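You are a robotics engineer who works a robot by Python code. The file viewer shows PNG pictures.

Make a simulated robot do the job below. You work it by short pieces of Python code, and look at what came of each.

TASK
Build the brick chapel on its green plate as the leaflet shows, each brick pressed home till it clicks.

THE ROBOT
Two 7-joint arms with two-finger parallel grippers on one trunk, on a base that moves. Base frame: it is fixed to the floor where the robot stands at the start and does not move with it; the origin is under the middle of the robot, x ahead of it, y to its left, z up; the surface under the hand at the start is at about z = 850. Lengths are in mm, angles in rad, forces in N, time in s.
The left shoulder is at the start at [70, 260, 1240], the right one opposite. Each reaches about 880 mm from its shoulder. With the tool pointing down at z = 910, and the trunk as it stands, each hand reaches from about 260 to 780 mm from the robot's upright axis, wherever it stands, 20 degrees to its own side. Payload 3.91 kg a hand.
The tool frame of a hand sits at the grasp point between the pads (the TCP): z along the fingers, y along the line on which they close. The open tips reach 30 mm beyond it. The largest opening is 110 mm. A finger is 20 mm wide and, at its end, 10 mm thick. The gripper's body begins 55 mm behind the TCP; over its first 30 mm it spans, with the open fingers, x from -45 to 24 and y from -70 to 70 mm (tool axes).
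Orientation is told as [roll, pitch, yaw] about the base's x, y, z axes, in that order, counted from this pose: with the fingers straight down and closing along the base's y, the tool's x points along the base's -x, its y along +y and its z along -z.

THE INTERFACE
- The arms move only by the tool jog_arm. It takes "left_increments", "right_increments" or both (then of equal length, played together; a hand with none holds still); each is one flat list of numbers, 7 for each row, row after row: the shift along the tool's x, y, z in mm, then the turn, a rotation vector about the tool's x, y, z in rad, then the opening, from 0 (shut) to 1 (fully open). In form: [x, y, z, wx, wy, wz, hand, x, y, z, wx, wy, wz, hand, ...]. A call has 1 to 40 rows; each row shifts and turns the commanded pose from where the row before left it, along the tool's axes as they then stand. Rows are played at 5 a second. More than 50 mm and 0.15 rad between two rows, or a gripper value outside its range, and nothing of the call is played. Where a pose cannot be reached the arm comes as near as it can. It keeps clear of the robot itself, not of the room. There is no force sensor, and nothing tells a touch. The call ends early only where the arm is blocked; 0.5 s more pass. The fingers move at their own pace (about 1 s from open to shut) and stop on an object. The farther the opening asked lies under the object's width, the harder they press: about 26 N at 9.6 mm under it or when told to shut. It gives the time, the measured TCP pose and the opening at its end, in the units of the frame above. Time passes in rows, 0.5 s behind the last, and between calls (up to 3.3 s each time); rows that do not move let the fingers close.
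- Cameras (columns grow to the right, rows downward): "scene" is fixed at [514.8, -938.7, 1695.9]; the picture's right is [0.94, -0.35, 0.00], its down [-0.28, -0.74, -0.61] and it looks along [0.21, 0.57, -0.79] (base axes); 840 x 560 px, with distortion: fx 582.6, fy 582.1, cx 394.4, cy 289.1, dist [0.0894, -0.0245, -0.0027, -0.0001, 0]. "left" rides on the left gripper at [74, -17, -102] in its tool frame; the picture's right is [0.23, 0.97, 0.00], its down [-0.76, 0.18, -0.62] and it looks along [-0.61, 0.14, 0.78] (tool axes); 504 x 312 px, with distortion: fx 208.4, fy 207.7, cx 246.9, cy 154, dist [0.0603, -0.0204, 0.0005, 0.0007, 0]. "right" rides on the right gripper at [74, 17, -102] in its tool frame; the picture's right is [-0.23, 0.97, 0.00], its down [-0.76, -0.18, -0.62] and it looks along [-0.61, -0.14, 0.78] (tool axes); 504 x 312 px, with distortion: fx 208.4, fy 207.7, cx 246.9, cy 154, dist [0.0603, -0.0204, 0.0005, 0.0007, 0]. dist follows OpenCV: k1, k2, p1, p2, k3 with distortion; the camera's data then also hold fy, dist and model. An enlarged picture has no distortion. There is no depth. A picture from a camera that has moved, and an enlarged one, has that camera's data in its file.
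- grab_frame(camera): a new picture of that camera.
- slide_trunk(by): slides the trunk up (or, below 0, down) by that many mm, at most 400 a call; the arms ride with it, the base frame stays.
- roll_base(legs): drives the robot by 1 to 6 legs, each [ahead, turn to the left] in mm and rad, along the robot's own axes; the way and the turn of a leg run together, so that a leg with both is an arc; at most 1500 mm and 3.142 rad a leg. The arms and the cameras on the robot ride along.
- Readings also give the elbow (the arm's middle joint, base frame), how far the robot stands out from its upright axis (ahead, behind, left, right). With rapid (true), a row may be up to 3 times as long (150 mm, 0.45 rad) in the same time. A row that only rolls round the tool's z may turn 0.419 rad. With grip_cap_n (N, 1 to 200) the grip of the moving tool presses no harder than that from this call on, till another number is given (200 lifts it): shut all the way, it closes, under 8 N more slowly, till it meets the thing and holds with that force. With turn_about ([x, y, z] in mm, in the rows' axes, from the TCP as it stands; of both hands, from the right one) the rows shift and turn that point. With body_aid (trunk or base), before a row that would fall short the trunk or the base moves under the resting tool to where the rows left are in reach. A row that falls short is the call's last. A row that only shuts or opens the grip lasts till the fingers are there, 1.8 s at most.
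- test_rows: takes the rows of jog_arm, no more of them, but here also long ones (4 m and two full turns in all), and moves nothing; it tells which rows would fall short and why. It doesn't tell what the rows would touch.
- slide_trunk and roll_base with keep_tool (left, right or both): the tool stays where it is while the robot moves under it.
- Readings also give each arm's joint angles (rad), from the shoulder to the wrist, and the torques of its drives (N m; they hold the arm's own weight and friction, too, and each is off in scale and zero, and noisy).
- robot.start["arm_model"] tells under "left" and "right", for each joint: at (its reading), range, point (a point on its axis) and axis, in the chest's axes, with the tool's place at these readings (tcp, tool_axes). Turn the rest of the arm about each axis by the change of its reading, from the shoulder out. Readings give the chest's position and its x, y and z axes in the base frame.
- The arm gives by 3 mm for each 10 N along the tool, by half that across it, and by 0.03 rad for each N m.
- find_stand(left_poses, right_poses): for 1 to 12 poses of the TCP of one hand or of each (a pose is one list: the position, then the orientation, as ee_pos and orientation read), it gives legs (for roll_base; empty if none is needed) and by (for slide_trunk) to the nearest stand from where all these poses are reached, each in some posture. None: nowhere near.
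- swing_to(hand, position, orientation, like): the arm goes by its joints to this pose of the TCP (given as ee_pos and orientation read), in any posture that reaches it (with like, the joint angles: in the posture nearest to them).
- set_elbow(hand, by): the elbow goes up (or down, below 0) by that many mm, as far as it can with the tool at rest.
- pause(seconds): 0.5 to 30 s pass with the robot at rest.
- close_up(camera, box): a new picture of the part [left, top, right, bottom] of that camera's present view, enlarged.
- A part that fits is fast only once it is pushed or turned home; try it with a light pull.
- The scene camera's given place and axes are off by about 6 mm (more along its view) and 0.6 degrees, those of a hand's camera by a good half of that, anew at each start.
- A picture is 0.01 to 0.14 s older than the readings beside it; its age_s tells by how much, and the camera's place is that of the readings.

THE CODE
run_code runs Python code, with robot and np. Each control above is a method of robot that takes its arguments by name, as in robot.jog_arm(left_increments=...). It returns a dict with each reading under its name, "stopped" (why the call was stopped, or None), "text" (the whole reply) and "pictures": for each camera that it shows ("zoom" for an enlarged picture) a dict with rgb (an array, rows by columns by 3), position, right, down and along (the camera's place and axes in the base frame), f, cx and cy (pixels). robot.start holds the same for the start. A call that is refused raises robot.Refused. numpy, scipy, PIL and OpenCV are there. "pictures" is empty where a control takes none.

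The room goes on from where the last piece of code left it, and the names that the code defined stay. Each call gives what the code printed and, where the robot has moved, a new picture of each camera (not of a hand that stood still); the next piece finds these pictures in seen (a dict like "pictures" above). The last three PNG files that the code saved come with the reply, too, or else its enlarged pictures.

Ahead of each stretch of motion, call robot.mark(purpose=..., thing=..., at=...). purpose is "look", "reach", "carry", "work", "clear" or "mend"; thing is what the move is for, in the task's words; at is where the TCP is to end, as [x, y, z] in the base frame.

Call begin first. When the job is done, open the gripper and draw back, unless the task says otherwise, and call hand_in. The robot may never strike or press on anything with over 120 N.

Request:
begin()

```text
The code runs in /workdir/runs/start0.
time_s: 0.0
left_ee_pos: [527.0, 6.7, 1193.9]
left_orientation: [0.001, 0.0, 0.001]
left_grip_width: 110.0
left_joint angles: [2.457, -0.152, -2.368, 1.482, -0.654, 0.944, -2.988]
left_joint torques: [17.36, 7.36, 2.61, -7.03, 0.07, -0.01, 0.06]
left_elbow: [325.1, 181.7, 1511.6]
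right_ee_pos: [480.5, -445.6, 1107.6]
right_orientation: [0.0, 0.0, 0.0]
right_grip_width: 109.9
right_joint angles: [-0.609, 2.386, 0.403, 1.854, -1.018, 0.51, 2.416]
right_joint torques: [16.97, 8.76, 5.41, -2.64, -0.01, 0.2, 0.04]
right_elbow: [254.5, -510.3, 1456.0]
trunk travel left (down, up): [-750.0, 190.0]
robot x, y, heading: [-2.7, -0.1, -0.001]
stands out: [575.0, 284.0, 325.0, 594.0]
chest position: [-0.4, -0.5, 1240.1]
chest axes: [[1.0, 0.0, -0.0002], [0.0, 1.0, 0.0002], [0.0002, -0.0002, 1.0]]
at 0 s; pictures: scene, right, left
```

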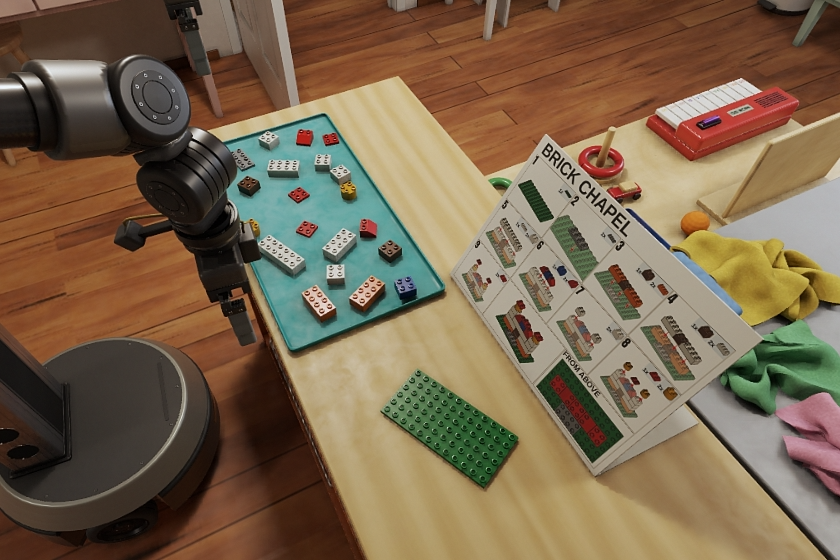

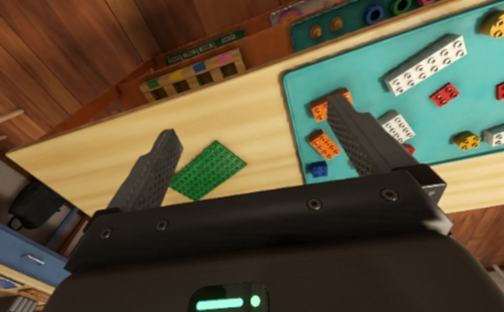

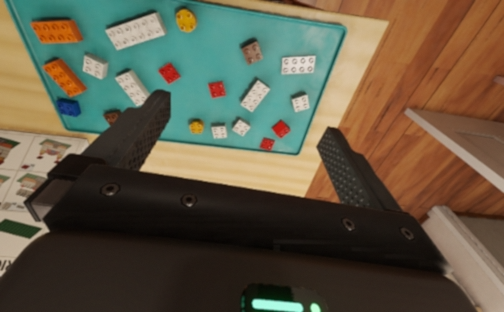

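```python
from PIL import Image
import cv2, json
print(robot.start.keys())
print(robot.start['arm_model'])
def sv(img,name,scale=1):
    im=Image.fromarray(img)
    if scale!=1: im=im.resize((int(im.width*scale),int(im.height*scale)),Image.LANCZOS)
    im.save(name)
r=robot.close_up(camera='scene',box=[440,125,770,485])
z=r['pictures']['zoom']; print(z['rgb'].shape,{k:v for k,v in z.items() if k!='rgb'})
print({k:v for k,v in robot.start['pictures']['scene'].items() if k!='rgb'})
sv(z['rgb'],'leaf.png')
```

```text
dict_keys(['stopped', 'text', 'time_s', 'left_ee_pos', 'left_orientation', 'left_grip_width', 'left_joint angles', 'left_joint torques', 'left_elbow', 'right_ee_pos', 'right_orientation', 'right_grip_width', 'right_joint angles', 'right_joint torques', 'right_elbow', 'trunk travel left (down, up)', 'robot x, y, heading', 'stands out', 'chest position', 'chest axes', 'pictures', 'arm_model'])
{'left': {'at': [2.45707, -0.15272, -2.36911, 1.48144, -0.65502, 0.94475, -2.98748], 'range': [[-1.15192, 2.96706], [-0.40143, 2.56563], [-2.56563, 2.56563], [0.03491, 2.51327], [-1.46608, 1.46608], [-2.00713, 2.00713], [-3.00197, 3.00197]], 'point': [[69.8, 188.1, 0.0], [69.8, 260.4, 0.0], [140.7, 243.2, 87.0], [321.4, 181.6, 273.2], [465.0, 16.2, 190.6], [527.1, 6.5, 145.2], [527.1, 6.5, 90.2]], 'axis': [[0.0, -1.0, 0.0002], [-0.7748, 0.0001, 0.6322], [-0.6249, 0.1519, -0.7658], [0.6096, 0.7078, -0.357], [-0.5789, 0.0897, -0.8105], [0.1536, 0.9881, -0.0003], [-0.0002, 0.0003, 1.0]], 'slides': [False, False, False, False, False, False, False], 'tcp': [527.1, 6.4, -44.8], 'tool_axes': [[-1.0, 0.0, -0.0002], [0.0, 1.0, -0.0003], [0.0002, -0.0003, -1.0]]}, 'right': {'at': [-0.6086, 2.38499, 0.40352, 1.85267, -1.01753, 0.50999, 2.41519], 'range': [[-1.15192, 2.96706], [-0.40143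, 2.56563], [-2.56563, 2.56563], [0.03491, 2.51327], [-1.46608, 1.46608], [-2.00713, 2.00713], [-3.00197, 3.00197]], 'point': [[69.8, -187.5, 0.1], [69.8, -259.9, 0.1], [117.0, -337.8, 67.9], [255.3, -510.7, 216.5], [451.2, -420.8, 125.2], [479.5, -445.9, 57.6], [479.5, -446.0, 2.6]], 'axis': [[0.0, -1.0, 0.0002], [-0.8205, 0.0001, 0.5716], [0.4157, -0.6863, 0.5968], [0.0387, 0.669, 0.7423], [0.6521, -0.5798, 0.4885], [0.6645, 0.7473, -0.0001], [0.0003, -0.0004, -1.0]], 'slides': [False, False, False, False, False, False, False], 'tcp': [479.6, -446.0, -132.4], 'tool_axes': [[-1.0, 0.0004, -0.0003], [0.0004, 1.0, -0.0004], [0.0003, -0.0004, -1.0]]}}
(564, 840, 3) {'position': array([ 514.8, -938.7, 1695.9]), 'right': array([ 0.936 , -0.3519,  0.    ]), 'down': array([-0.2791, -0.7423, -0.6092]), 'along': array([ 0.2144,  0.5703, -0.793 ]), 'f': 920.1, 'cx': 162.2, 'cy': 256.8, 'age_s': 0.043}
{'position': array([ 514.8, -938.7, 1695.9]), 'right': array([ 0.936 , -0.3519,  0.    ]), 'down': array([-0.2791, -0.7423, -0.6092]), 'along': array([ 0.2144,  0.5703, -0.793 ]), 'f': 582.6, 'cx': 394.4, 'cy': 289.1, 'fy': 582.1, 'dist': array([ 0.0894, -0.0245, -0.0027, -0.0001,  0.    ]), 'model': 'radial', 'age_s': 0.043}
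at 0 s; pictures: leaf.png
```

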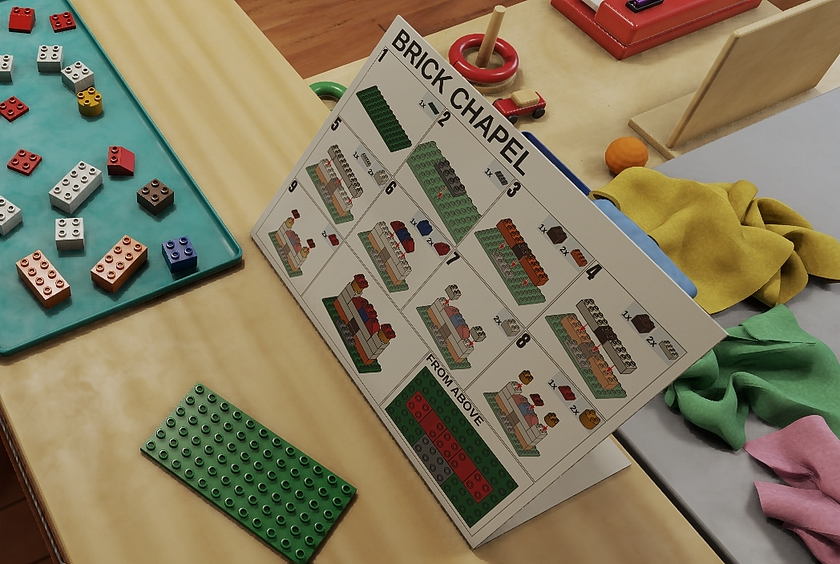

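```python
S0=robot.start['pictures']['scene']
def proj(c,P):
    P=np.asarray(P,float); d=P-np.array(c['position'])
    x=d@np.array(c['right']); y=d@np.array(c['down']); zz=d@np.array(c['along'])
    x=x/zz;y=y/zz
    if 'dist' in c:
        k1,k2,p1,p2,k3=c['dist']; r2=x*x+y*y; k=1+k1*r2+k2*r2**2+k3*r2**3
        x,y=x*k+2*p1*x*y+p2*(r2+2*x*x), y*k+p1*(r2+2*y*y)+2*p2*x*y
    return np.stack([c['f']*x+c['cx'],c.get('fy',c['f'])*y+c['cy']],-1)
def ray(c,uv):
    uv=np.asarray(uv,float); 
    if 'dist' in c:
        K=np.array([[c['f'],0,c['cx']],[0,c.get('fy',c['f']),c['cy']],[0,0,1]])
        n=cv2.undistortPointsIter(uv.reshape(-1,1,2),K,np.array(c['dist'],float),None,None,(3,50,1e-9)).reshape(uv.shape)
    else:
        n=np.stack([(uv[...,0]-c['cx'])/c['f'],(uv[...,1]-c['cy'])/c['f']],-1)
    return n[...,:1]*np.array(c['right'])+n[...,1:]*np.array(c['down'])+np.array(c['along'])
def hit(c,uv,z):
    d=ray(c,uv); p=np.array(c['position'])
    t=(z-p[2])/d[...,2]
    return p+d*t[...,None]
def tiles(cam,box,w=140,h=93,ov=12):
    out=[]
    xs=np.linspace(box[0],box[2]-w,int(np.ceil((box[2]-box[0]-ov)/(w-ov))))
    ys=np.linspace(box[1],box[3]-h,int(np.ceil((box[3]-box[1]-ov)/(h-ov))))
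    for y in ys:
        for x in xs:
            x_=int(x);y_=int(y)
            out.append(robot.close_up(camera=cam,box=[x_,y_,x_+w,y_+h])['pictures']['zoom'])
    return out
def mosaic(ts,P):
    acc=np.zeros(P.shape[:2]+(3,)); ws=np.zeros(P.shape[:2])
    for t in ts:
        uv=proj(t,P).astype(np.float32); H,W=t['rgb'].shape[:2]
        w=np.clip(np.minimum(np.minimum(uv[...,0],W-1-uv[...,0]),np.minimum(uv[...,1],H-1-uv[...,1])),0,30)
        acc+=cv2.remap(t['rgb'],uv[...,0],uv[...,1],cv2.INTER_CUBIC)*w[...,None]; ws+=w
    return (acc/np.maximum(ws,1e-6)[...,None]).clip(0,255).astype(np.uint8)
TL=tiles('scene',[440,125,770,485])
print(len(TL),TL[0]['f'])
cor=[(401,15),(727,335),(473,548),(249,235)]
rs=ray(z,np.array(cor,float))
# parallelogram: a0 r0 + a2 r2 = a1 r1 + a3 r3
A=np.stack([rs[0],-rs[1],rs[2],-rs[3]],1)
a=np.linalg.svd(A)[2][-1]; a=np.abs(a)
C=np.array(z['position']); 
s=(852-C[2])/(a[2]*rs[2][2])
LP=C+s*a[:,None]*rs
print(LP, np.linalg.norm(LP[1]-LP[0]),np.linalg.norm(LP[3]-LP[0]))
W=np.linalg.norm(LP[1]-LP[0]);H=np.linalg.norm(LP[3]-LP[0])
def leaf(u0,u1,v0,v1,px):
    u,v=np.meshgrid(np.linspace(u0,u1,int((u1-u0)*W*px)),np.linspace(v0,v1,int((v1-v0)*H*px)))
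    P=LP[0]+u[...,None]*(LP[1]-LP[0])+v[...,None]*(LP[3]-LP[0])
    return mosaic(TL,P)
sv(leaf(0,1,0,1,4),'leaf.png')
```

```text
15 3533.9
[[ 994.9538806  -328.82469957 1123.24801468]
 [1041.95939622 -738.09841537 1113.94891597]
 [ 893.37997893 -753.36176113  852.        ]
 [ 846.37446332 -344.08804532  861.29909871]] 412.0691279187189 301.5394626626236
at 0 s; pictures: leaf.png
```

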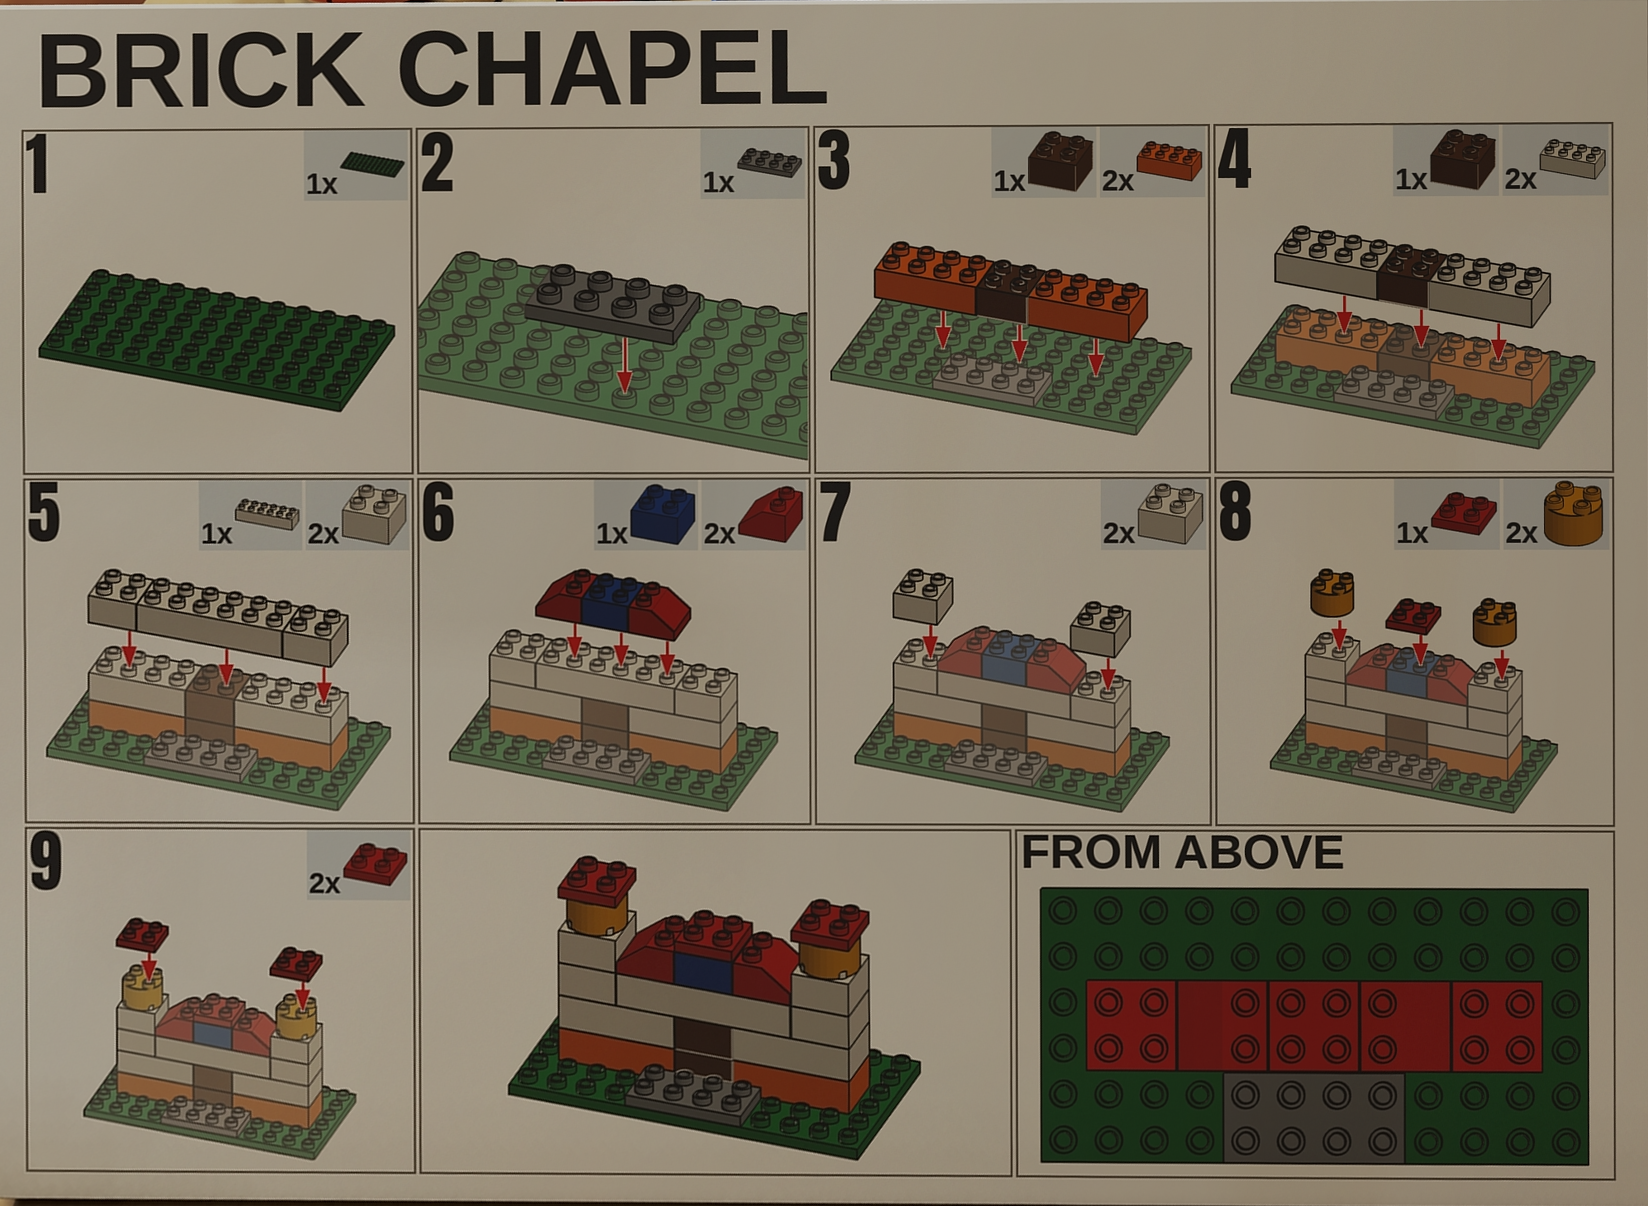

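```python
TT=tiles('scene',[210,105,450,355])
TP=tiles('scene',[370,360,530,495])
def ortho(ts,x0,x1,y0,y1,zz,px):
    # up = +x, right = -y
    yy,xx=np.meshgrid(np.arange(y1,y0,-1/px),np.arange(x1,x0,-1/px))
    return mosaic(ts,np.stack([xx,yy,np.full_like(xx,zz)],-1))
def view(ts,cam,box,sc):
    u,v=np.meshgrid(np.arange(box[0],box[2],1/sc),np.arange(box[1],box[3],1/sc))
    d=((u-cam['cx'])/cam['f'])[...,None]*cam['right']+((v-cam['cy'])/cam['f'])[...,None]*cam['down']+cam['along']
    return mosaic(ts,cam['position']+1000*d)
sv(view(TT,S0,[210,105,450,355],6),'tray.png')
sv(view(TP,S0,[370,360,530,495],6),'plate.png')
print(hit(S0,np.array([[418,370],[381,411],[486,487],[519,437],[292,350],[444,292],[326,114]],float),855))
```

```text
[[ 719.3829321  -504.67887133  855.        ]
 [ 637.80328272 -551.95101561  855.        ]
 [ 738.92118233 -715.16152767  855.        ]
 [ 819.073336   -664.84916516  855.        ]
 [ 535.67592507 -394.40840524  855.        ]
 [ 823.93406996 -371.81321244  855.        ]
 [ 774.11021144  204.76123339  855.        ]]
at 0 s; pictures: tray.png, plate.png
```

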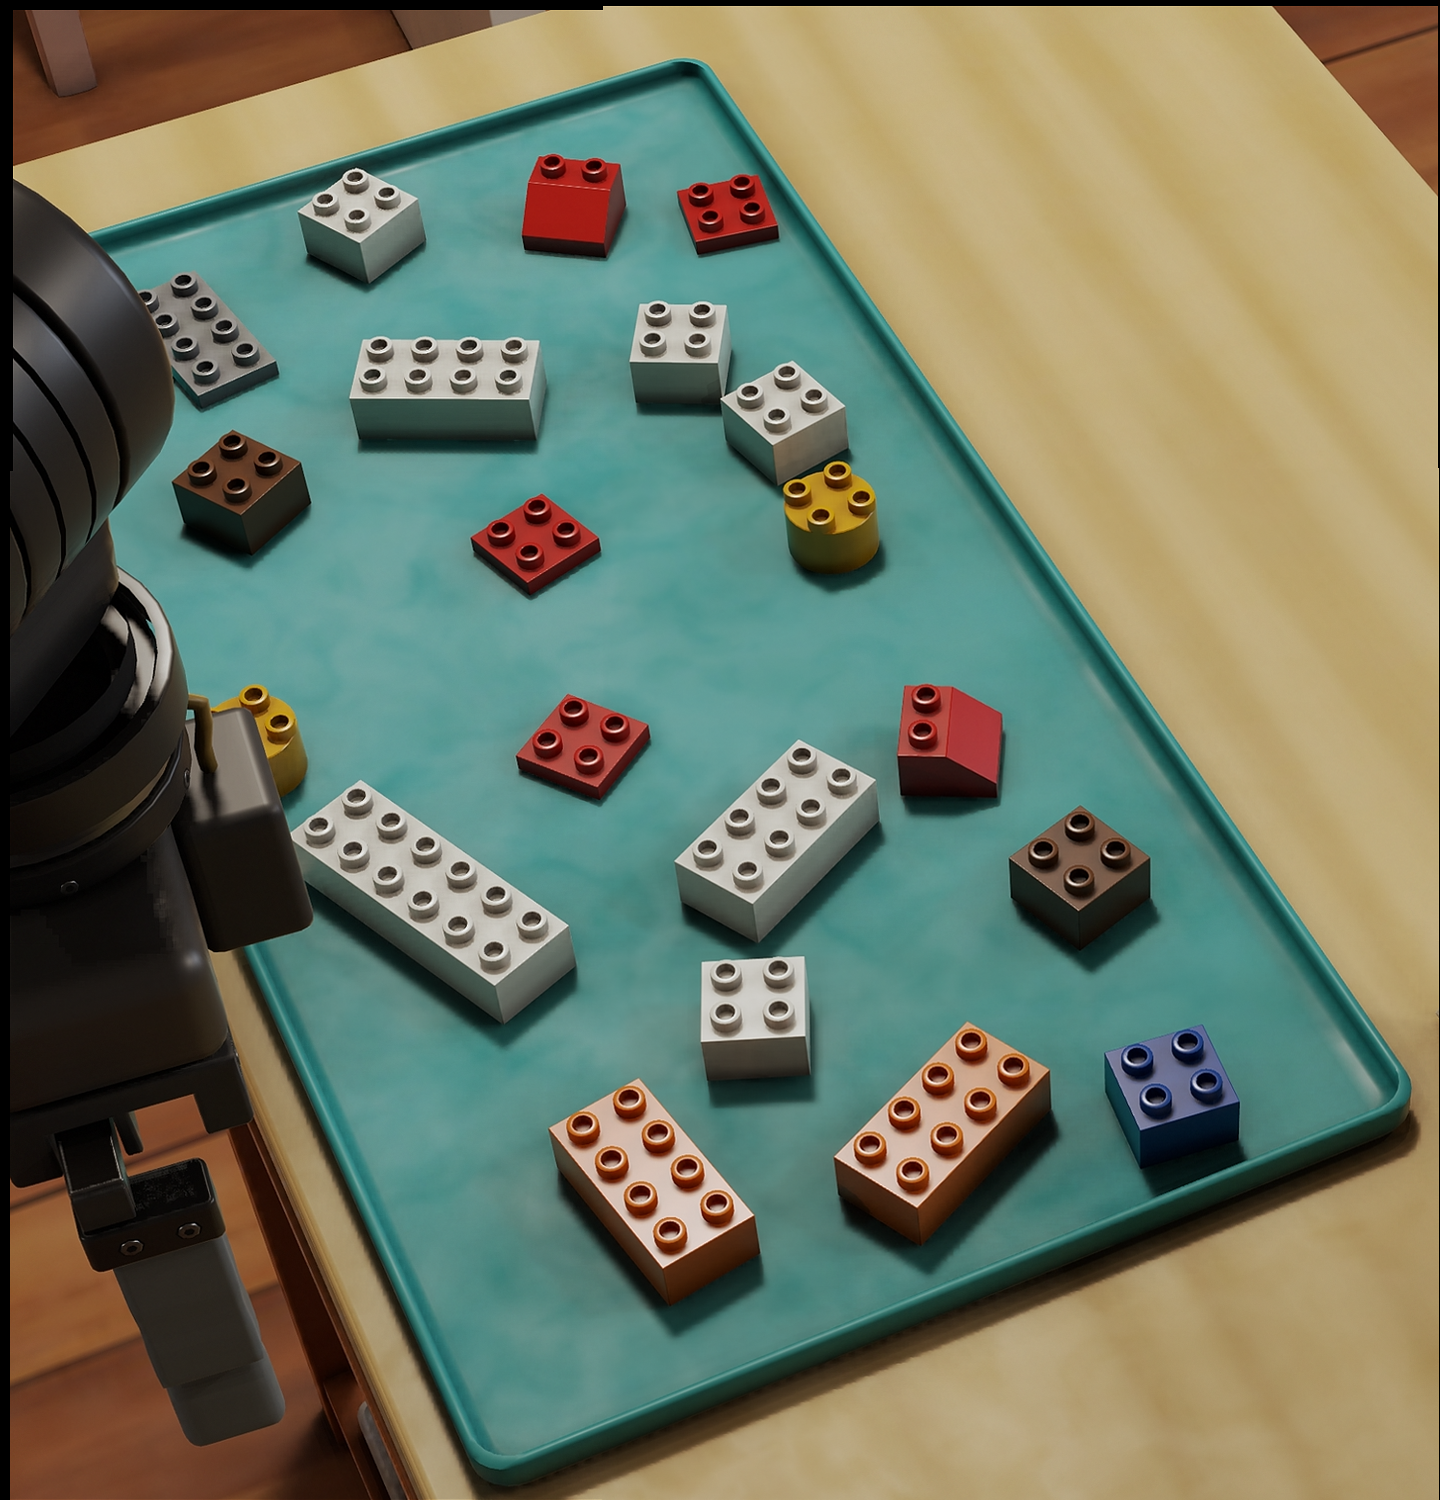

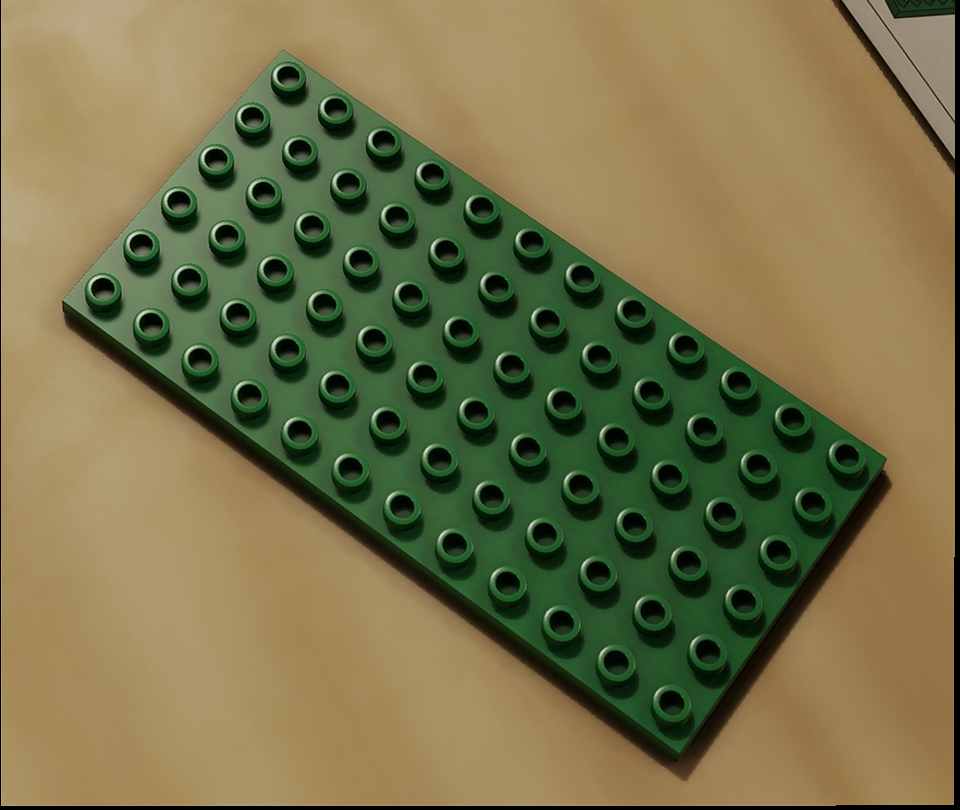

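```python
from scipy.optimize import least_squares
from scipy.spatial.transform import Rotation as Ro
from scipy import ndimage as ni
def vcam(cam,box,sc):
    return dict(position=cam['position'],right=cam['right'],down=cam['down'],along=cam['along'],f=cam['f']*sc,cx=(cam['cx']-box[0])*sc,cy=(cam['cy']-box[1])*sc)
VP=vcam(S0,[370,360,530,495],6); VT=vcam(S0,[210,105,450,355],6)
c4=np.array([[288,76],[103,290],[671,704],[846,456]],float)
for zz in (850,855,860,865):
    P=hit(VP,c4,zz); print(zz,P[:,:2].round(1).tolist(),[round(np.linalg.norm(P[i]-P[(i+1)%4])/n,3) for i,n in zip(range(4),(5,11,5,11))])
# table edge
print(hit(S0,np.array([[366,558],[300,393],[262,300],[398,77],[214,126]],float),850))
LT=tiles('left',[20,0,360,170],84,52,8)
L0=robot.start['pictures']['left']
sv(view(LT,L0,[20,0,360,170],5),'l.png')
a=robot.close_up(camera='scene',box=[370,390,440,437])['pictures']['zoom']
sv(a['rgb'],'a.png')
sv(ortho(TT+TP,480,880,-760,230,875,1.5),'o.png')
```

```text
850 [[718.8, -506.7], [649.1, -549.0], [741.0, -701.4], [810.9, -659.3]] [np.float64(16.304), np.float64(16.181), np.float64(16.325), np.float64(16.2)]
855 [[717.6, -509.3], [648.3, -551.3], [739.7, -702.8], [809.2, -660.9]] [np.float64(16.208), np.float64(16.085), np.float64(16.228), np.float64(16.104)]
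860 [[716.4, -511.8], [647.5, -553.6], [738.3, -704.2], [807.4, -662.6]] [np.float64(16.111), np.float64(15.989), np.float64(16.132), np.float64(16.008)]
865 [[715.2, -514.4], [646.7, -555.9], [737.0, -705.6], [805.7, -664.2]] [np.float64(16.015), np.float64(15.894), np.float64(16.035), np.float64(15.912)]
[[ 548.24412595 -741.93672505  850.        ]
 [ 527.67081116 -474.15041488  850.        ]
 [ 512.06659401 -269.95112392  850.        ]
 [ 986.90061777  291.43388974  850.        ]
 [ 522.89293296  254.46521798  850.        ]]
at 0 s; pictures: l.png, a.png, o.png
```

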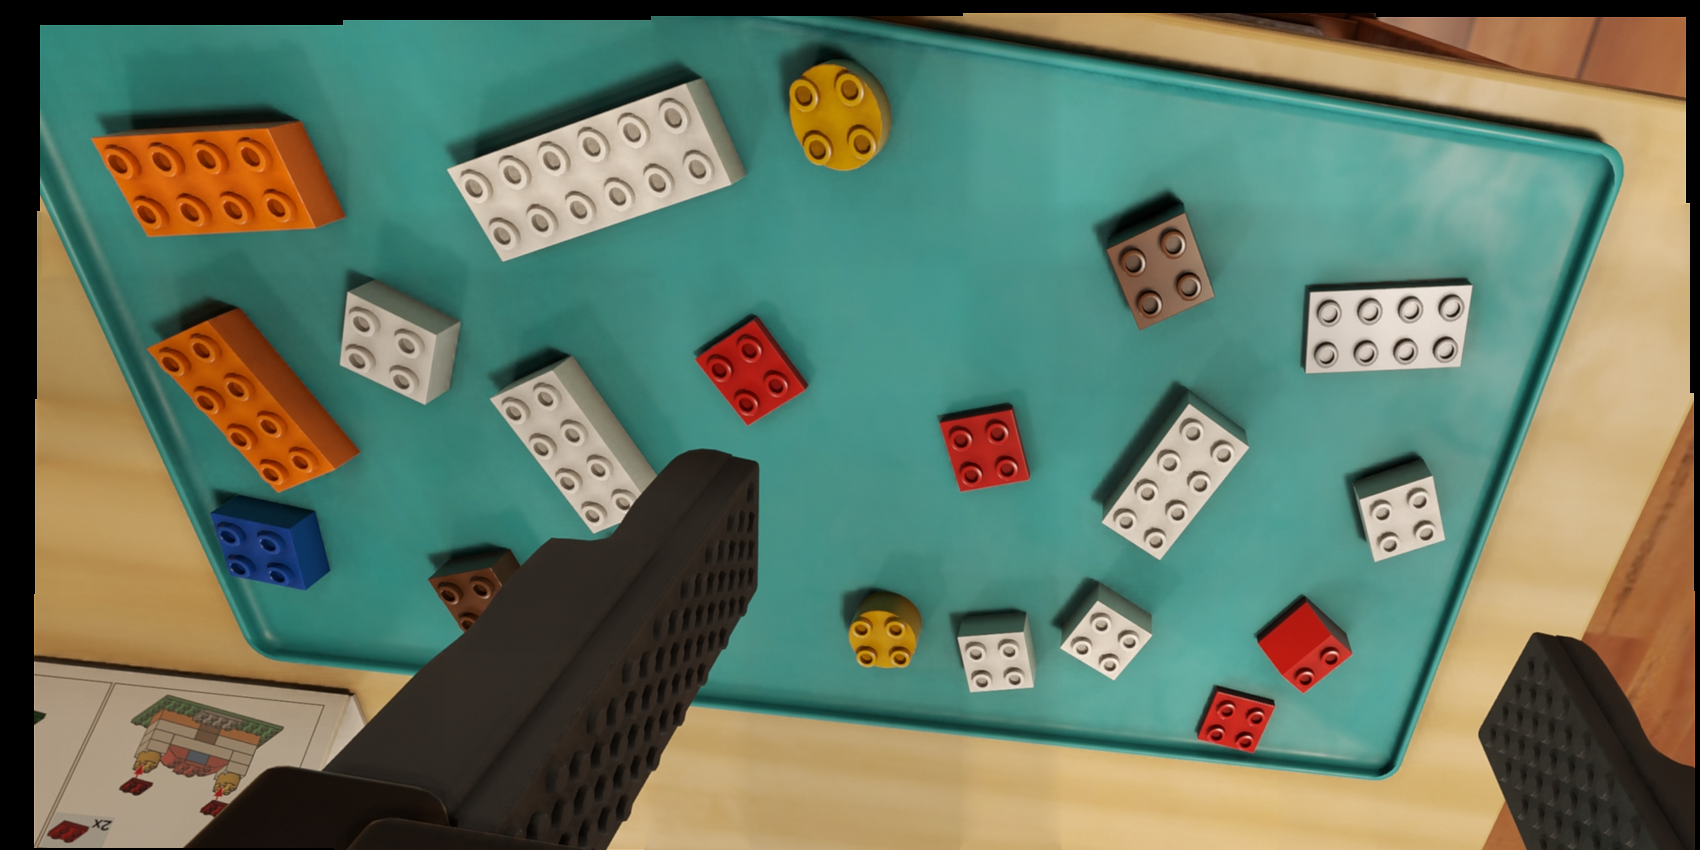

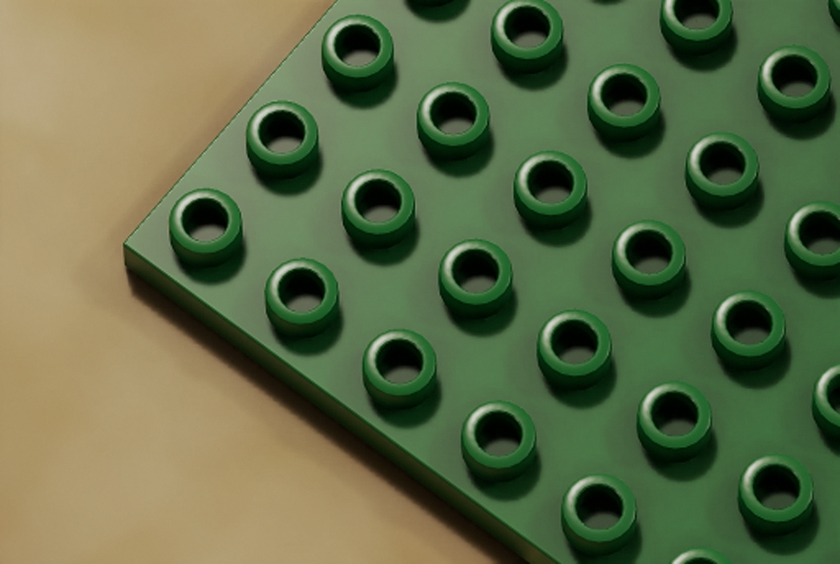

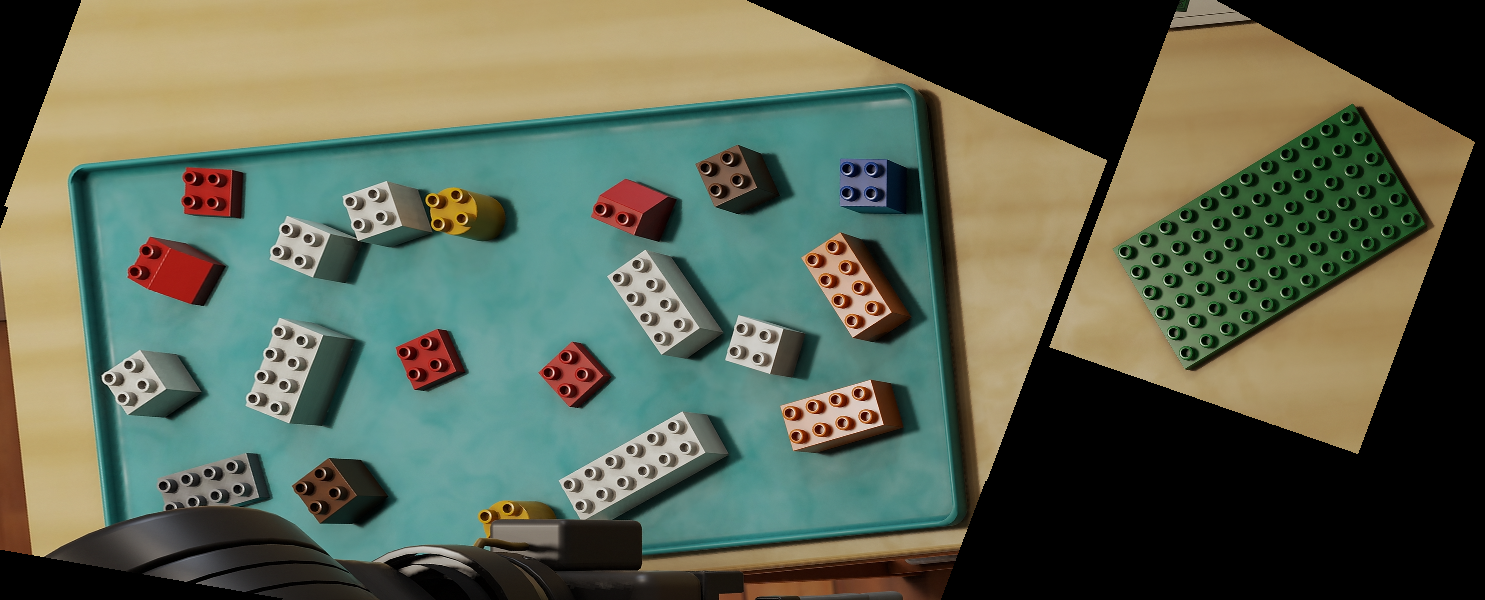

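```python
import time, os
print(os.cpu_count())
lib=r'''
import numpy as np, cv2
from scipy.optimize import least_squares
from scipy.spatial.transform import Rotation as Ro
from PIL import Image
G=dict(p=16.0,gap=0.1,H=19.2,Hp=6.4,sh=4.5,sr=4.7,ir=2.9,lip=4.0)
def Rz(a): 
    c,s=np.cos(a),np.sin(a); return np.array([[c,-s,0],[s,c,0],[0,0,1.]])
R0=np.diag([-1.,1,-1])
def Rtool(rpy): return Ro.from_euler('xyz',rpy).as_matrix()@R0
def T_(R,p):
    T=np.eye(4);T[:3,:3]=R;T[:3,3]=p;return T
def T6(v): return T_(Ro.from_rotvec(v[3:6]).as_matrix(),v[:3])
def v6(T): return np.r_[T[:3,3],Ro.from_matrix(T[:3,:3]).as_rotvec()]
def Txy(x,y,z,a): return T_(Rz(a),[x,y,z])
def ap(T,P): return np.asarray(P)@T[:3,:3].T+T[:3,3]
inv=np.linalg.inv
def camT(c):
    R=np.stack([c['right'],c['down'],c['along']],1); U,_,V=np.linalg.svd(R); return T_(U@V,c['position'])
def pj(K,Tc,P):
    q=(P-Tc[:3,3])@Tc[:3,:3]; return np.stack([K[0]*q[...,0]/q[...,2]+K[1],K[0]*q[...,1]/q[...,2]+K[2]],-1)
def unpj(K,Tc,uv,z):
    uv=np.asarray(uv,float); d=np.stack([(uv[...,0]-K[1])/K[0],(uv[...,1]-K[2])/K[0],np.ones(uv.shape[:-1])],-1)@Tc[:3,:3].T
    return Tc[:3,3]+d*((z-Tc[2,3])/d[...,2])[...,None]
# shape = (kind,nx,ny); kind: brick, plate, slope (low side +x), round ; origin bottom centre
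def hgt(s,g=G): return g['Hp'] if s[0]=='plate' else g['H']
def studs(s,g=G):
    xs=(np.arange(s[1])-(s[1]-1)/2)*g['p']; ys=(np.arange(s[2])-(s[2]-1)/2)*g['p']
    if s[0]=='slope': xs=xs[:1]
    return np.array([[x,y] for x in xs for y in ys])
def segs(s,g=G):
    a=s[1]*g['p']/2-g['gap'];b=s[2]*g['p']/2-g['gap'];h=hgt(s,g)
    if s[0]=='round': return []
    prof=[(-a,0),(a,0),(a,h),(-a,h)] if s[0]!='slope' else [(-a,0),(a,0),(a,g['lip']),(0,h),(-a,h)]
    E=[]
    for i,(x,z) in enumerate(prof):
        x2,z2=prof[(i+1)%len(prof)]
        E.append(((x,-b,z),(x,b,z)))
        for y in (-b,b): E.append(((x,y,z),(x2,y,z2)))
    return np.array(E,float)
class Samp:
    """sample points of one shape; pts(g) gives the local points for geometry g"""
    def __init__(s,shape,step=1.5,nc=16):
        s.shape=shape; E=segs(shape); ei=[];et=[]
        for i,e in enumerate(E):
            L=np.linalg.norm(e[1]-e[0]); n=max(2,int(L/step))
            for t in np.linspace(1.0/L,1-1.0/L,n): ei.append(i);et.append(t)
        s.ei=np.array(ei,int);s.et=np.array(et); s.ang=np.arange(nc)*2*np.pi/nc+0.1
        s.ra=np.arange(64)*2*np.pi/64
        s.P,s.Tn,s.kind=s.pts(G,True)
    def pts(s,g,full=False):
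        P=[];T=[];k=[]; h=hgt(s.shape,g)
        if len(s.ei):
            E=segs(s.shape,g); d=E[s.ei,1]-E[s.ei,0]; p=E[s.ei,0]+d*s.et[:,None]
            P.append(p);T.append(d/np.linalg.norm(d,axis=1)[:,None]);k.append(np.where(p[:,2]<1e-6,1,0))
        else:
            r=g['p']-g['gap']
            for z in (0,h):
                P.append(np.stack([r*np.cos(s.ra),r*np.sin(s.ra),0*s.ra+z],1));T.append(np.stack([-np.sin(s.ra),np.cos(s.ra),0*s.ra],1));k.append(np.full(64,1 if z==0 else 0))
        st=studs(s.shape,g); c,n=np.cos(s.ang),np.sin(s.ang)
        for r,z,kk in ((g['ir'],h+g['sh']-g.get('idz',0.3),2),(g['sr'],h+g['sh']-g.get('odz',0.8),3),(g['sr'],h,4)):
            p=np.stack([st[:,0,None]+r*c,st[:,1,None]+r*n,np.full((len(st),len(c)),z)],-1).reshape(-1,3)
            P.append(p);T.append(np.tile(np.stack([-n,c,0*c],1),(len(st),1)));k.append(np.full(len(p),kk))
        if full: return np.concatenate(P),np.concatenate(T),np.concatenate(k)
        return np.concatenate(P)
_S={}
def samp(shape):
    if shape not in _S: _S[shape]=Samp(shape)
    return _S[shape]
def hit_convex(O,D,N,d):
    # segment O+tD, t in 0..1, planes N.x<=d
    den=D@N.T; num=d-O@N.T
    with np.errstate(divide='ignore',invalid='ignore'): t=num/den
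    t0=np.where(den<0,t,-np.inf).max(1); t1=np.where(den>0,t,np.inf).min(1)
    par=((den==0)&(num<0)).any(1)
    return (np.maximum(t0,0)<np.minimum(t1,1))&~par
def hit_cyl(O,D,c,r,z0,z1):
    o=O[:,:2]-c; d=D[:,:2]; a=(d*d).sum(1)+1e-12; b=(o*d).sum(1); q=b*b-a*((o*o).sum(1)-r*r); sq=np.sqrt(np.maximum(q,0))
    ta=(z0-O[:,2])/D[:,2]; tb=(z1-O[:,2])/D[:,2]
    t0=np.maximum(np.maximum((-b-sq)/a,np.minimum(ta,tb)),0); t1=np.minimum(np.minimum((-b+sq)/a,np.maximum(ta,tb)),1)
    return (q>0)&(t0<t1)
BN=np.array([[1,0,0],[-1,0,0],[0,1,0],[0,-1,0],[0,0,1],[0,0,-1.]])
def occl(shape,T,P,C,m):
    Ti=inv(T); O=ap(Ti,P); D=ap(Ti,C)-O
    if shape[0]=='box':
        lo,hi=shape[1],shape[2]
        return hit_convex(O,D,BN,np.array([hi[0],-lo[0],hi[1],-lo[1],hi[2],-lo[2]])+m)
    a=shape[1]*G['p']/2-G['gap'];b=shape[2]*G['p']/2-G['gap'];h=hgt(shape)
    near=hit_convex(O,D,BN,np.array([a,a,b,b,h+G['sh'],0])+abs(m)+.1)
    out=np.zeros(len(P),bool)
    if not near.any(): return out
    O=O[near];D=D[near]
    mb=m if m<0 else m
    if shape[0]=='round': o=hit_cyl(O,D,np.zeros(2),a+m,0,h+min(m,-0.02))
    else:
        N=BN;d=np.array([a+m,a+m,b+m,b+m,h+min(m,-0.02),min(m,-0.02)])
        if shape[0]=='slope':
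            n=np.array([h-G['lip'],0,a]);n/=np.linalg.norm(n); N=np.vstack([N,n]); d=np.r_[d,n[2]*h+m]
        o=hit_convex(O,D,N,d)
    for c in studs(shape): o|=hit_cyl(O,D,c,G['sr']+m,h,h+G['sh']-0.85 if m<0 else h+G['sh'])
    out[near]=o; return out
def fingers(Tt,w):
    o=[]
    for sg in (1,-1):
        for (y0,y1,z0,z1,xx) in ((0,11,0,30,10.5),(0,19,-25,5,11),(-1,26,-60,-25,15)):
            ys=sorted([sg*(w/2+y0),sg*(w/2+y1)])
            o.append((('box',(-xx,ys[0],z0),(xx,ys[1],z1)),Tt))
    o.append((('box',(-45,-72,-100),(24,72,-53)),Tt))
    return o
def visible(shape,T,Tc,others,kinds):
    S=samp(shape); idx=np.nonzero(np.isin(S.kind,kinds))[0]; P=ap(T,S.P[idx]); C=Tc[:3,3]
    vis=~occl(shape,T,P,C,-0.05)
    # stud top outer ring: only its far half is an outline
    Cl=ap(inv(T),C); dv=Cl-S.P[idx]; nrm=np.stack([S.Tn[idx,1],-S.Tn[idx,0]],1)
    fac=(nrm*dv[:,:2]).sum(1)/np.linalg.norm(dv[:,:2],axis=1)
    vis&=~((S.kind[idx]==3)&(fac>0.05))
    for sh,To in others:
        if vis.any(): vis[vis]&=~occl(sh,To,P[vis],C,0.5 if sh[0]=='box' else -0.03)
    return idx[vis]
def measure(V,Tc,shape,T,others,R,kinds=(0,1,2,3),thr=2.0):
    """returns idx, found pixel, normal, weight"""
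    S=samp(shape); idx=visible(shape,T,Tc,others,kinds); K=V['K']; im=V['g']
    e=(np.zeros(0,int),np.zeros((0,2)),np.zeros((0,2)),np.zeros(0))
    if len(idx)==0: return e
    P=ap(T,S.P[idx]); ok=((P-Tc[:3,3])@Tc[:3,2])>20
    uv=pj(K,Tc,P); t=pj(K,Tc,P+0.05*S.Tn[idx]@T[:3,:3].T)-uv; t/=np.linalg.norm(t,axis=1)[:,None]+1e-12; n=np.stack([-t[:,1],t[:,0]],1)
    H,W=im.shape[:2]; m=R+5
    ok&=(uv[:,0]>m)&(uv[:,0]<W-m)&(uv[:,1]>m)&(uv[:,1]<H-m)
    ok[ok]&=V['mask'][uv[ok,1].astype(int),uv[ok,0].astype(int)]>m
    idx,uv,t,n=idx[ok],uv[ok],t[ok],n[ok]
    if len(idx)==0: return e
    s=np.arange(-R-1,R+1.01,0.5); pr=0
    al=np.where(S.kind[idx]<2,1.5,0.7)[:,None,None]
    for k in (-2,-1,0,1,2):
        q=(uv[:,None]+s[None,:,None]*n[:,None]+k*al*t[:,None]).astype(np.float32)
        pr=pr+cv2.remap(im,q[...,0],q[...,1],cv2.INTER_CUBIC)/5
    g=np.linalg.norm(pr[:,2:]-pr[:,:-2],axis=2); s=s[1:-1]
    pk=np.zeros_like(g,bool); pk[:,1:-1]=(g[:,1:-1]>=g[:,:-2])&(g[:,1:-1]>g[:,2:])
    sc=np.sqrt(g)*pk*np.exp(-0.5*(s/(0.8*R))**2); j=sc.argmax(1); r=np.arange(len(j)); ok=(sc[r,j]>0)&(g[r,j]>thr); j=np.clip(j,1,len(s)-2)
    a,b,c=g[r,j-1],g[r,j],g[r,j+1]; off=s[j]+0.5*np.clip(0.5*(a-c)/(a-2*b+c-1e-9),-1,1)
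    w=np.clip(b/10,0.3,1)*np.array([1,0.6,0.6,0.6,0.4])[S.kind[idx]]
    return idx[ok],(uv+off[:,None]*n)[ok],n[ok],w[ok]
def mkview(img,K,**kw):
    g=cv2.GaussianBlur((255*(img.astype(np.float32)/255)**0.75).astype(np.float32),(0,0),0.9)
    mask=cv2.distanceTransform((img.max(2)>0).astype(np.uint8)|cv2.morphologyEx((img.max(2)>0).astype(np.uint8),cv2.MORPH_CLOSE,np.ones((9,9),np.uint8)),cv2.DIST_L2,3)
    return dict(img=img,g=g,K=K,mask=np.minimum(mask,250).astype(np.uint8),**kw)
def draw(V,Tc,objs,extra=(),box=None,sc=1,kinds=(0,1,2,3),gam=0.8):
    im=(255*(V['img']/255.)**gam).astype(np.uint8)
    if box is None: box=[0,0,im.shape[1],im.shape[0]]
    box=[int(max(0,box[0])),int(max(0,box[1])),int(min(im.shape[1],box[2])),int(min(im.shape[0],box[3]))]
    im=cv2.resize(im[box[1]:box[3],box[0]:box[2]],None,fx=sc,fy=sc,interpolation=cv2.INTER_CUBIC)
    for i,(sh,T) in enumerate(objs):
        idx=visible(sh,T,Tc,[o for j,o in enumerate(objs) if j!=i]+list(extra),kinds)
        P=ap(T,samp(sh).P[idx]); P=P[((P-Tc[:3,3])@Tc[:3,2])>20]
        for u in (pj(V['K'],Tc,P)-box[:2]+0.5)*sc-0.5:
            if abs(u).max()<1e4: cv2.circle(im,(int(u[0]*16),int(u[1]*16)),14,(255,0,255),-1,cv2.LINE_AA,4)
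    return im
'''
open('lib.py','w').write(lib); exec(lib)
RT=tiles('right',[150,20,504,215],84,52,8)
R0c=robot.start['pictures']['right']
def KK(cam,box,sc): return (cam['f']*sc,(cam['cx']-box[0])*sc,(cam['cy']-box[1])*sc)
def Tee(r,h): return T_(Rtool(r[h+'_orientation']),r[h+'_ee_pos'])
st=robot.start
V_st=mkview(view(TT,S0,[210,105,450,355],6),KK(S0,[210,105],6),cam='scene')
V_sp=mkview(view(TP,S0,[370,360,530,495],6),KK(S0,[370,360],6),cam='scene')
V_l0=mkview(view(LT,L0,[20,0,360,170],6),KK(L0,[20,0],6),cam='left',Tt=Tee(st,'left'),w=110)
V_r0=mkview(view(RT,R0c,[150,20,504,215],6),KK(R0c,[150,20],6),cam='right',Tt=Tee(st,'right'),w=110)
print(st['left_ee_pos'],st['left_orientation'],L0['position'],L0['right'],L0['down'],L0['along'])
X0={'scene':camT(S0),'left':inv(Tee(st,'left'))@camT(L0),'right':inv(Tee(st,'right'))@camT(R0c)}
print(X0['left'].round(4),X0['right'].round(4))
sv(V_r0['img'],'r.png',0.8)
```

```text
2
[527.0, 6.7, 1193.9] [0.001, 0.0, 0.001] [ 453.9  -12.2 1295.9] [-2.257e-01  9.741e-01  1.000e-04] [0.7622 0.1766 0.623 ] [ 0.6068  0.1407 -0.7823]
[[ 2.248000e-01 -7.623000e-01 -6.070000e-01  7.311890e+01]
 [ 9.744000e-01  1.764000e-01  1.393000e-01 -1.872490e+01]
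 [ 9.000000e-04 -6.227000e-01  7.824000e-01 -1.020188e+02]
 [ 0.000000e+00  0.000000e+00  0.000000e+00  1.000000e+00]] [[-2.275e-01 -7.606e-01 -6.081e-01  7.440e+01]
 [ 9.738e-01 -1.779e-01 -1.418e-01  1.740e+01]
 [-3.000e-04 -6.244e-01  7.811e-01 -1.015e+02]
 [ 0.000e+00  0.000e+00  0.000e+00  1.000e+00]]
at 0 s; pictures: r.png
```

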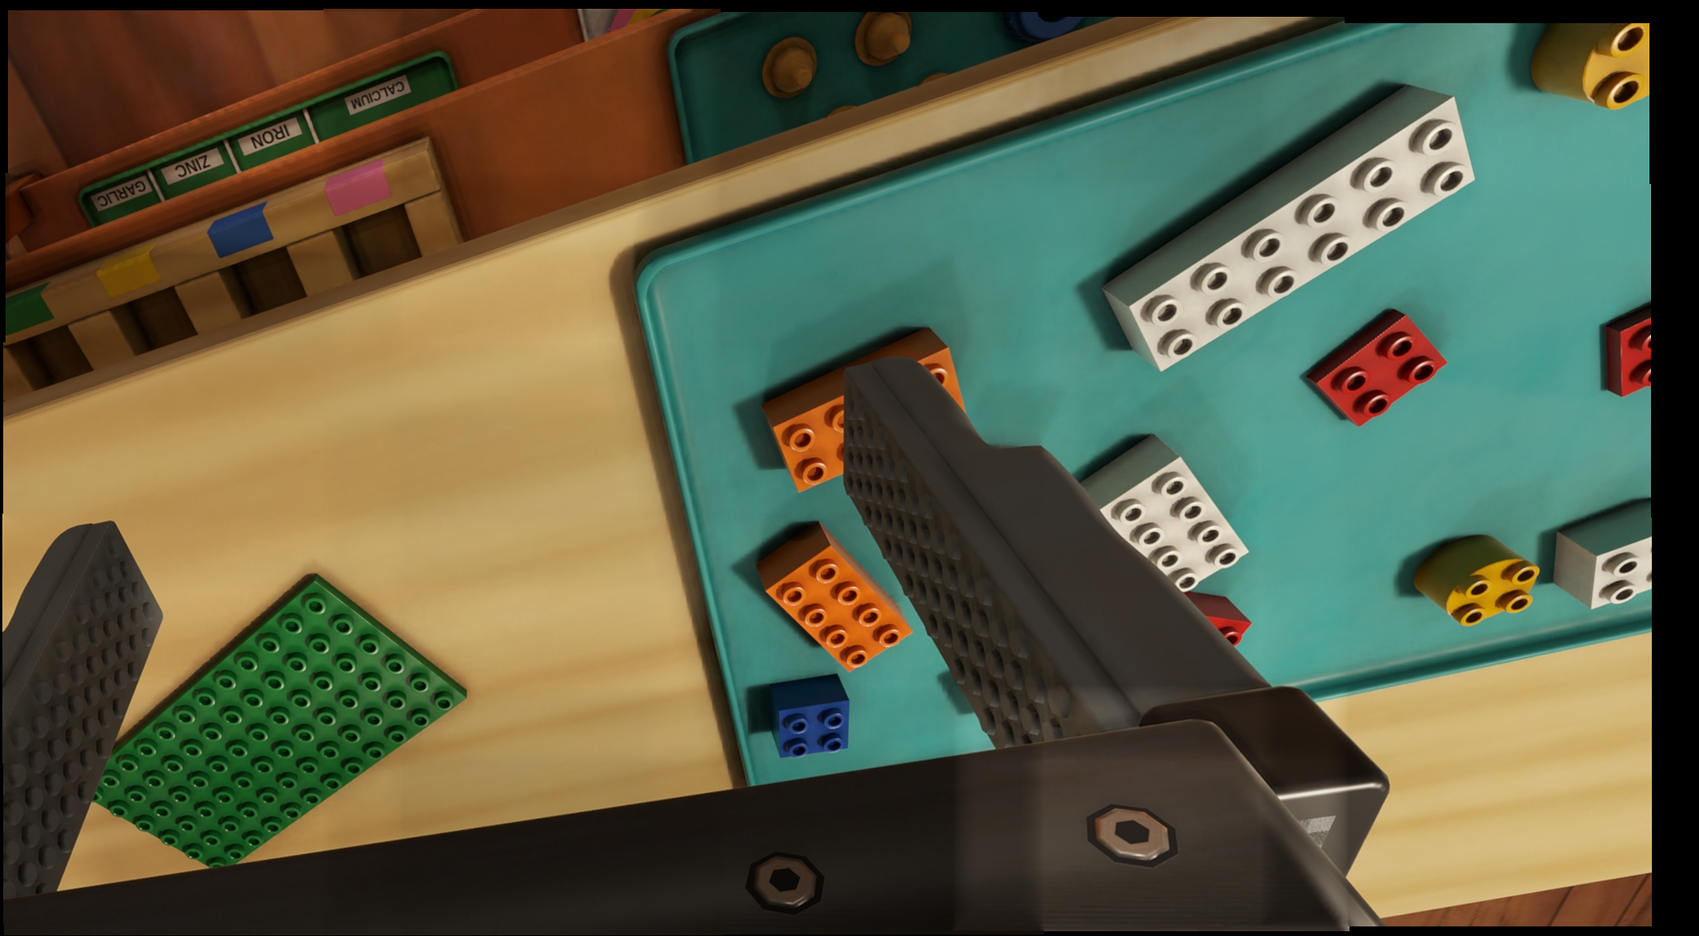

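```python
B22=('brick',2,2);B24=('brick',4,2);B26=('brick',6,2);P22=('plate',2,2);P24=('plate',4,2);SL=('slope',2,2);RD=('round',2,2);BASE=('plate',12,6)
sc_pts=dict(w22a=(B22,[(354,178),(387,193),(357,217),(325,201)]),rp1=(P22,[(700,192),(742,183),(752,208),(709,217)]),
w24a=(B24,[(379,345),(514,346),(507,377),(372,376)]),w22b=(B22,[(657,310),(702,310),(698,341),(652,340)]),w22c=(B22,[(787,372),(814,397),(776,417),(749,393)]),
y1=(RD,[(837,470),(861,498),(820,516),(796,488)]),br1=(B22,[(233,441),(267,461),(236,486),(201,468)]),rp2=(P22,[(537,507),(566,530),(529,553),(500,529)]),
rp3=(P22,[(573,708),(615,721),(588,756),(546,741)]),w26=(B26,[(357,796),(532,920),(494,951),(318,826)]),w24b=(B24,[(842,777),(747,871),(706,849),(802,755)]),
br2=(B22,[(1080,821),(1115,850),(1079,877),(1043,849)]),w22d=(B22,[(726,972),(779,970),(779,1011),(725,1013)]),or1=(B24,[(629,1099),(717,1205),(670,1232),(581,1126)]),
or2=(B24,[(1014,1067),(912,1171),(869,1146),(971,1042)]),blue=(B22,[(1137,1057),(1188,1043),(1207,1082),(1155,1097)]),grey=(P24,[(183,280),(245,350),(205,370),(146,298)]))
l_pts=dict(or1=[(119,161),(252,154),(279,204),(148,211)],w26=[(474,186),(674,115),(698,166),(502,235)],br1=[(1133,260),(1173,242),(1189,285),(1149,302)],grey=[(1329,311),(1451,307),(1445,348),(1325,353)],
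w22a=[(1382,511),(1417,499),(1425,531),(1389,543)],rp1=[(1226,709),(1256,715),(1247,740),(1217,734)],blue=[(228,535),(268,542),(278,573),(239,566)],y1=[(862,629),(895,628),(900,657),(867,657)],rp2=[(960,438),(997,432),(1007,467),(970,473)])
r_pts=dict(blue=[(796,723),(833,719),(833,743),(797,748)],w26=[(1163,309),(1437,135),(1446,177),(1181,345)],rp3=[(1353,380),(1400,345),(1421,369),(1376,403)],y1=[(1478,588),(1524,572),(1516,602),(1470,615)],or2=[(790,594),(827,571),(889,635),(855,658)])
def camof(V,X): return X['scene'] if V['cam']=='scene' else V['Tt']@X[V['cam']]
def unp(v):
    X={k:X0[k]@T6(v[6*i:6*i+6]) for i,k in enumerate(('scene','left','right'))}; return X,v[18]
def res(v):
    X,zt=unp(v); o=[]
    for D,V,s in ((l_pts,V_l0,1.2),(r_pts,V_r0,1.25)):
        for k,p in D.items():
            sh=sc_pts[k][0]; zz=zt+hgt(sh)+4.5
            a=unpj(V_st['K'],X['scene'],sc_pts[k][1],zz).mean(0); b=unpj(V['K'],camof(V,X),np.array(p)*s,zz).mean(0); o+=list((a-b)[:2]/0.4)
    for k,(sh,p) in sc_pts.items():
        a=unpj(V_st['K'],X['scene'],p,zt+hgt(sh)+4.5); o.append((np.linalg.norm(a[0]-a[1]+a[3]-a[2])/2-16*(sh[1]-1))/0.3)
    a=unpj(V_sp['K'],X['scene'],c4,zt-3+6.4+4.5); o+=[(np.linalg.norm(a[i]-a[(i+1)%4])-16*n)/0.4 for i,n in zip(range(4),(5,11,5,11))]
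    o+=list(v[:18]/np.r_[[4]*3,[.007]*3,[2.5]*3,[.004]*3,[2.5]*3,[.004]*3])
    return np.array(o)
s=least_squares(res,np.r_[np.zeros(18),853]); print(s.x.round(4),s.fun.round(1))
X,ZT=unp(s.x)
SH={};PO={}
for k,(sh,p) in sc_pts.items():
    a=unpj(V_st['K'],X['scene'],p,ZT+hgt(sh)+4.5); d=a[1]-a[0]+a[2]-a[3]; SH[k]=sh; PO[k]=np.r_[a.mean(0)[:2],np.arctan2(d[1],d[0])]
a=unpj(V_l0['K'],camof(V_l0,X),np.array([(803,94),(849,89),(862,142),(817,149)])*1.2,ZT+23.7); d=a[1]-a[0]+a[2]-a[3]; SH['y2']=RD; PO['y2']=np.r_[a.mean(0)[:2],np.arctan2(d[1],d[0])]
for k,p in (('slA',[(553,163),(594,166)]),('slB',[(922,732),(926,696)])):
    a=unpj(V_st['K'],X['scene'],p,ZT+23.7); d=a[1]-a[0]; an=np.arctan2(d[1],d[0])-np.pi/2; SH[k]=SL; PO[k]=np.r_[a.mean(0)[:2]+8*np.array([np.cos(an),np.sin(an)]),an]
a=unpj(V_sp['K'],X['scene'],c4,ZT-3+10.9); d=a[3]-a[0]+a[2]-a[1]; SH['base']=BASE; PO['base']=np.r_[a.mean(0)[:2],np.arctan2(d[1],d[0])]
ZB=ZT-3
def TO(k): return Txy(PO[k][0],PO[k][1],ZB if k=='base' else ZT,PO[k][2])
objs=[(SH[k],TO(k)) for k in SH]
sv(draw(V_st,X['scene'],objs),'a.png'); sv(draw(V_l0,camof(V_l0,X),objs,fingers(V_l0['Tt'],110)),'b.png');sv(draw(V_sp,X['scene'],objs),'c.png')
```

```text
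[ 9.272000e-01 -7.167000e-01  1.853300e+00 -2.900000e-03 -6.000000e-03
  8.200000e-03 -1.264800e+00  6.479000e-01  1.782900e+00 -2.700000e-03
 -4.000000e-04 -2.900000e-03 -1.897000e-01 -1.046000e+00 -2.622600e+00
 -1.100000e-03 -2.000000e-03 -1.700000e-03  8.522356e+02] [-0.2 -0.9 -0.9  0.4  0.  -0.3 -0.   0.  -0.4 -0.2  1.3 -0.9  0.9  0.9
 -0.6  0.7  0.   0.2  1.  -0.3 -0.4  0.4  0.1 -0.1 -0.  -0.3 -0.9  0.3
  0.2  1.2 -0.5  0.8  1.3  1.7  1.7  0.6 -1.1 -0.1  1.3  1.1  0.6  0.6
  0.3  0.9  1.4  0.1 -1.2  0.1 -1.   0.2 -0.2  0.5 -0.4 -0.9  1.2 -0.5
  0.3  0.7 -0.7 -0.1 -0.7 -0.1 -0.4 -1.  -0.3 -0.5 -0.4]
at 0 s; pictures: a.png, c.png
```

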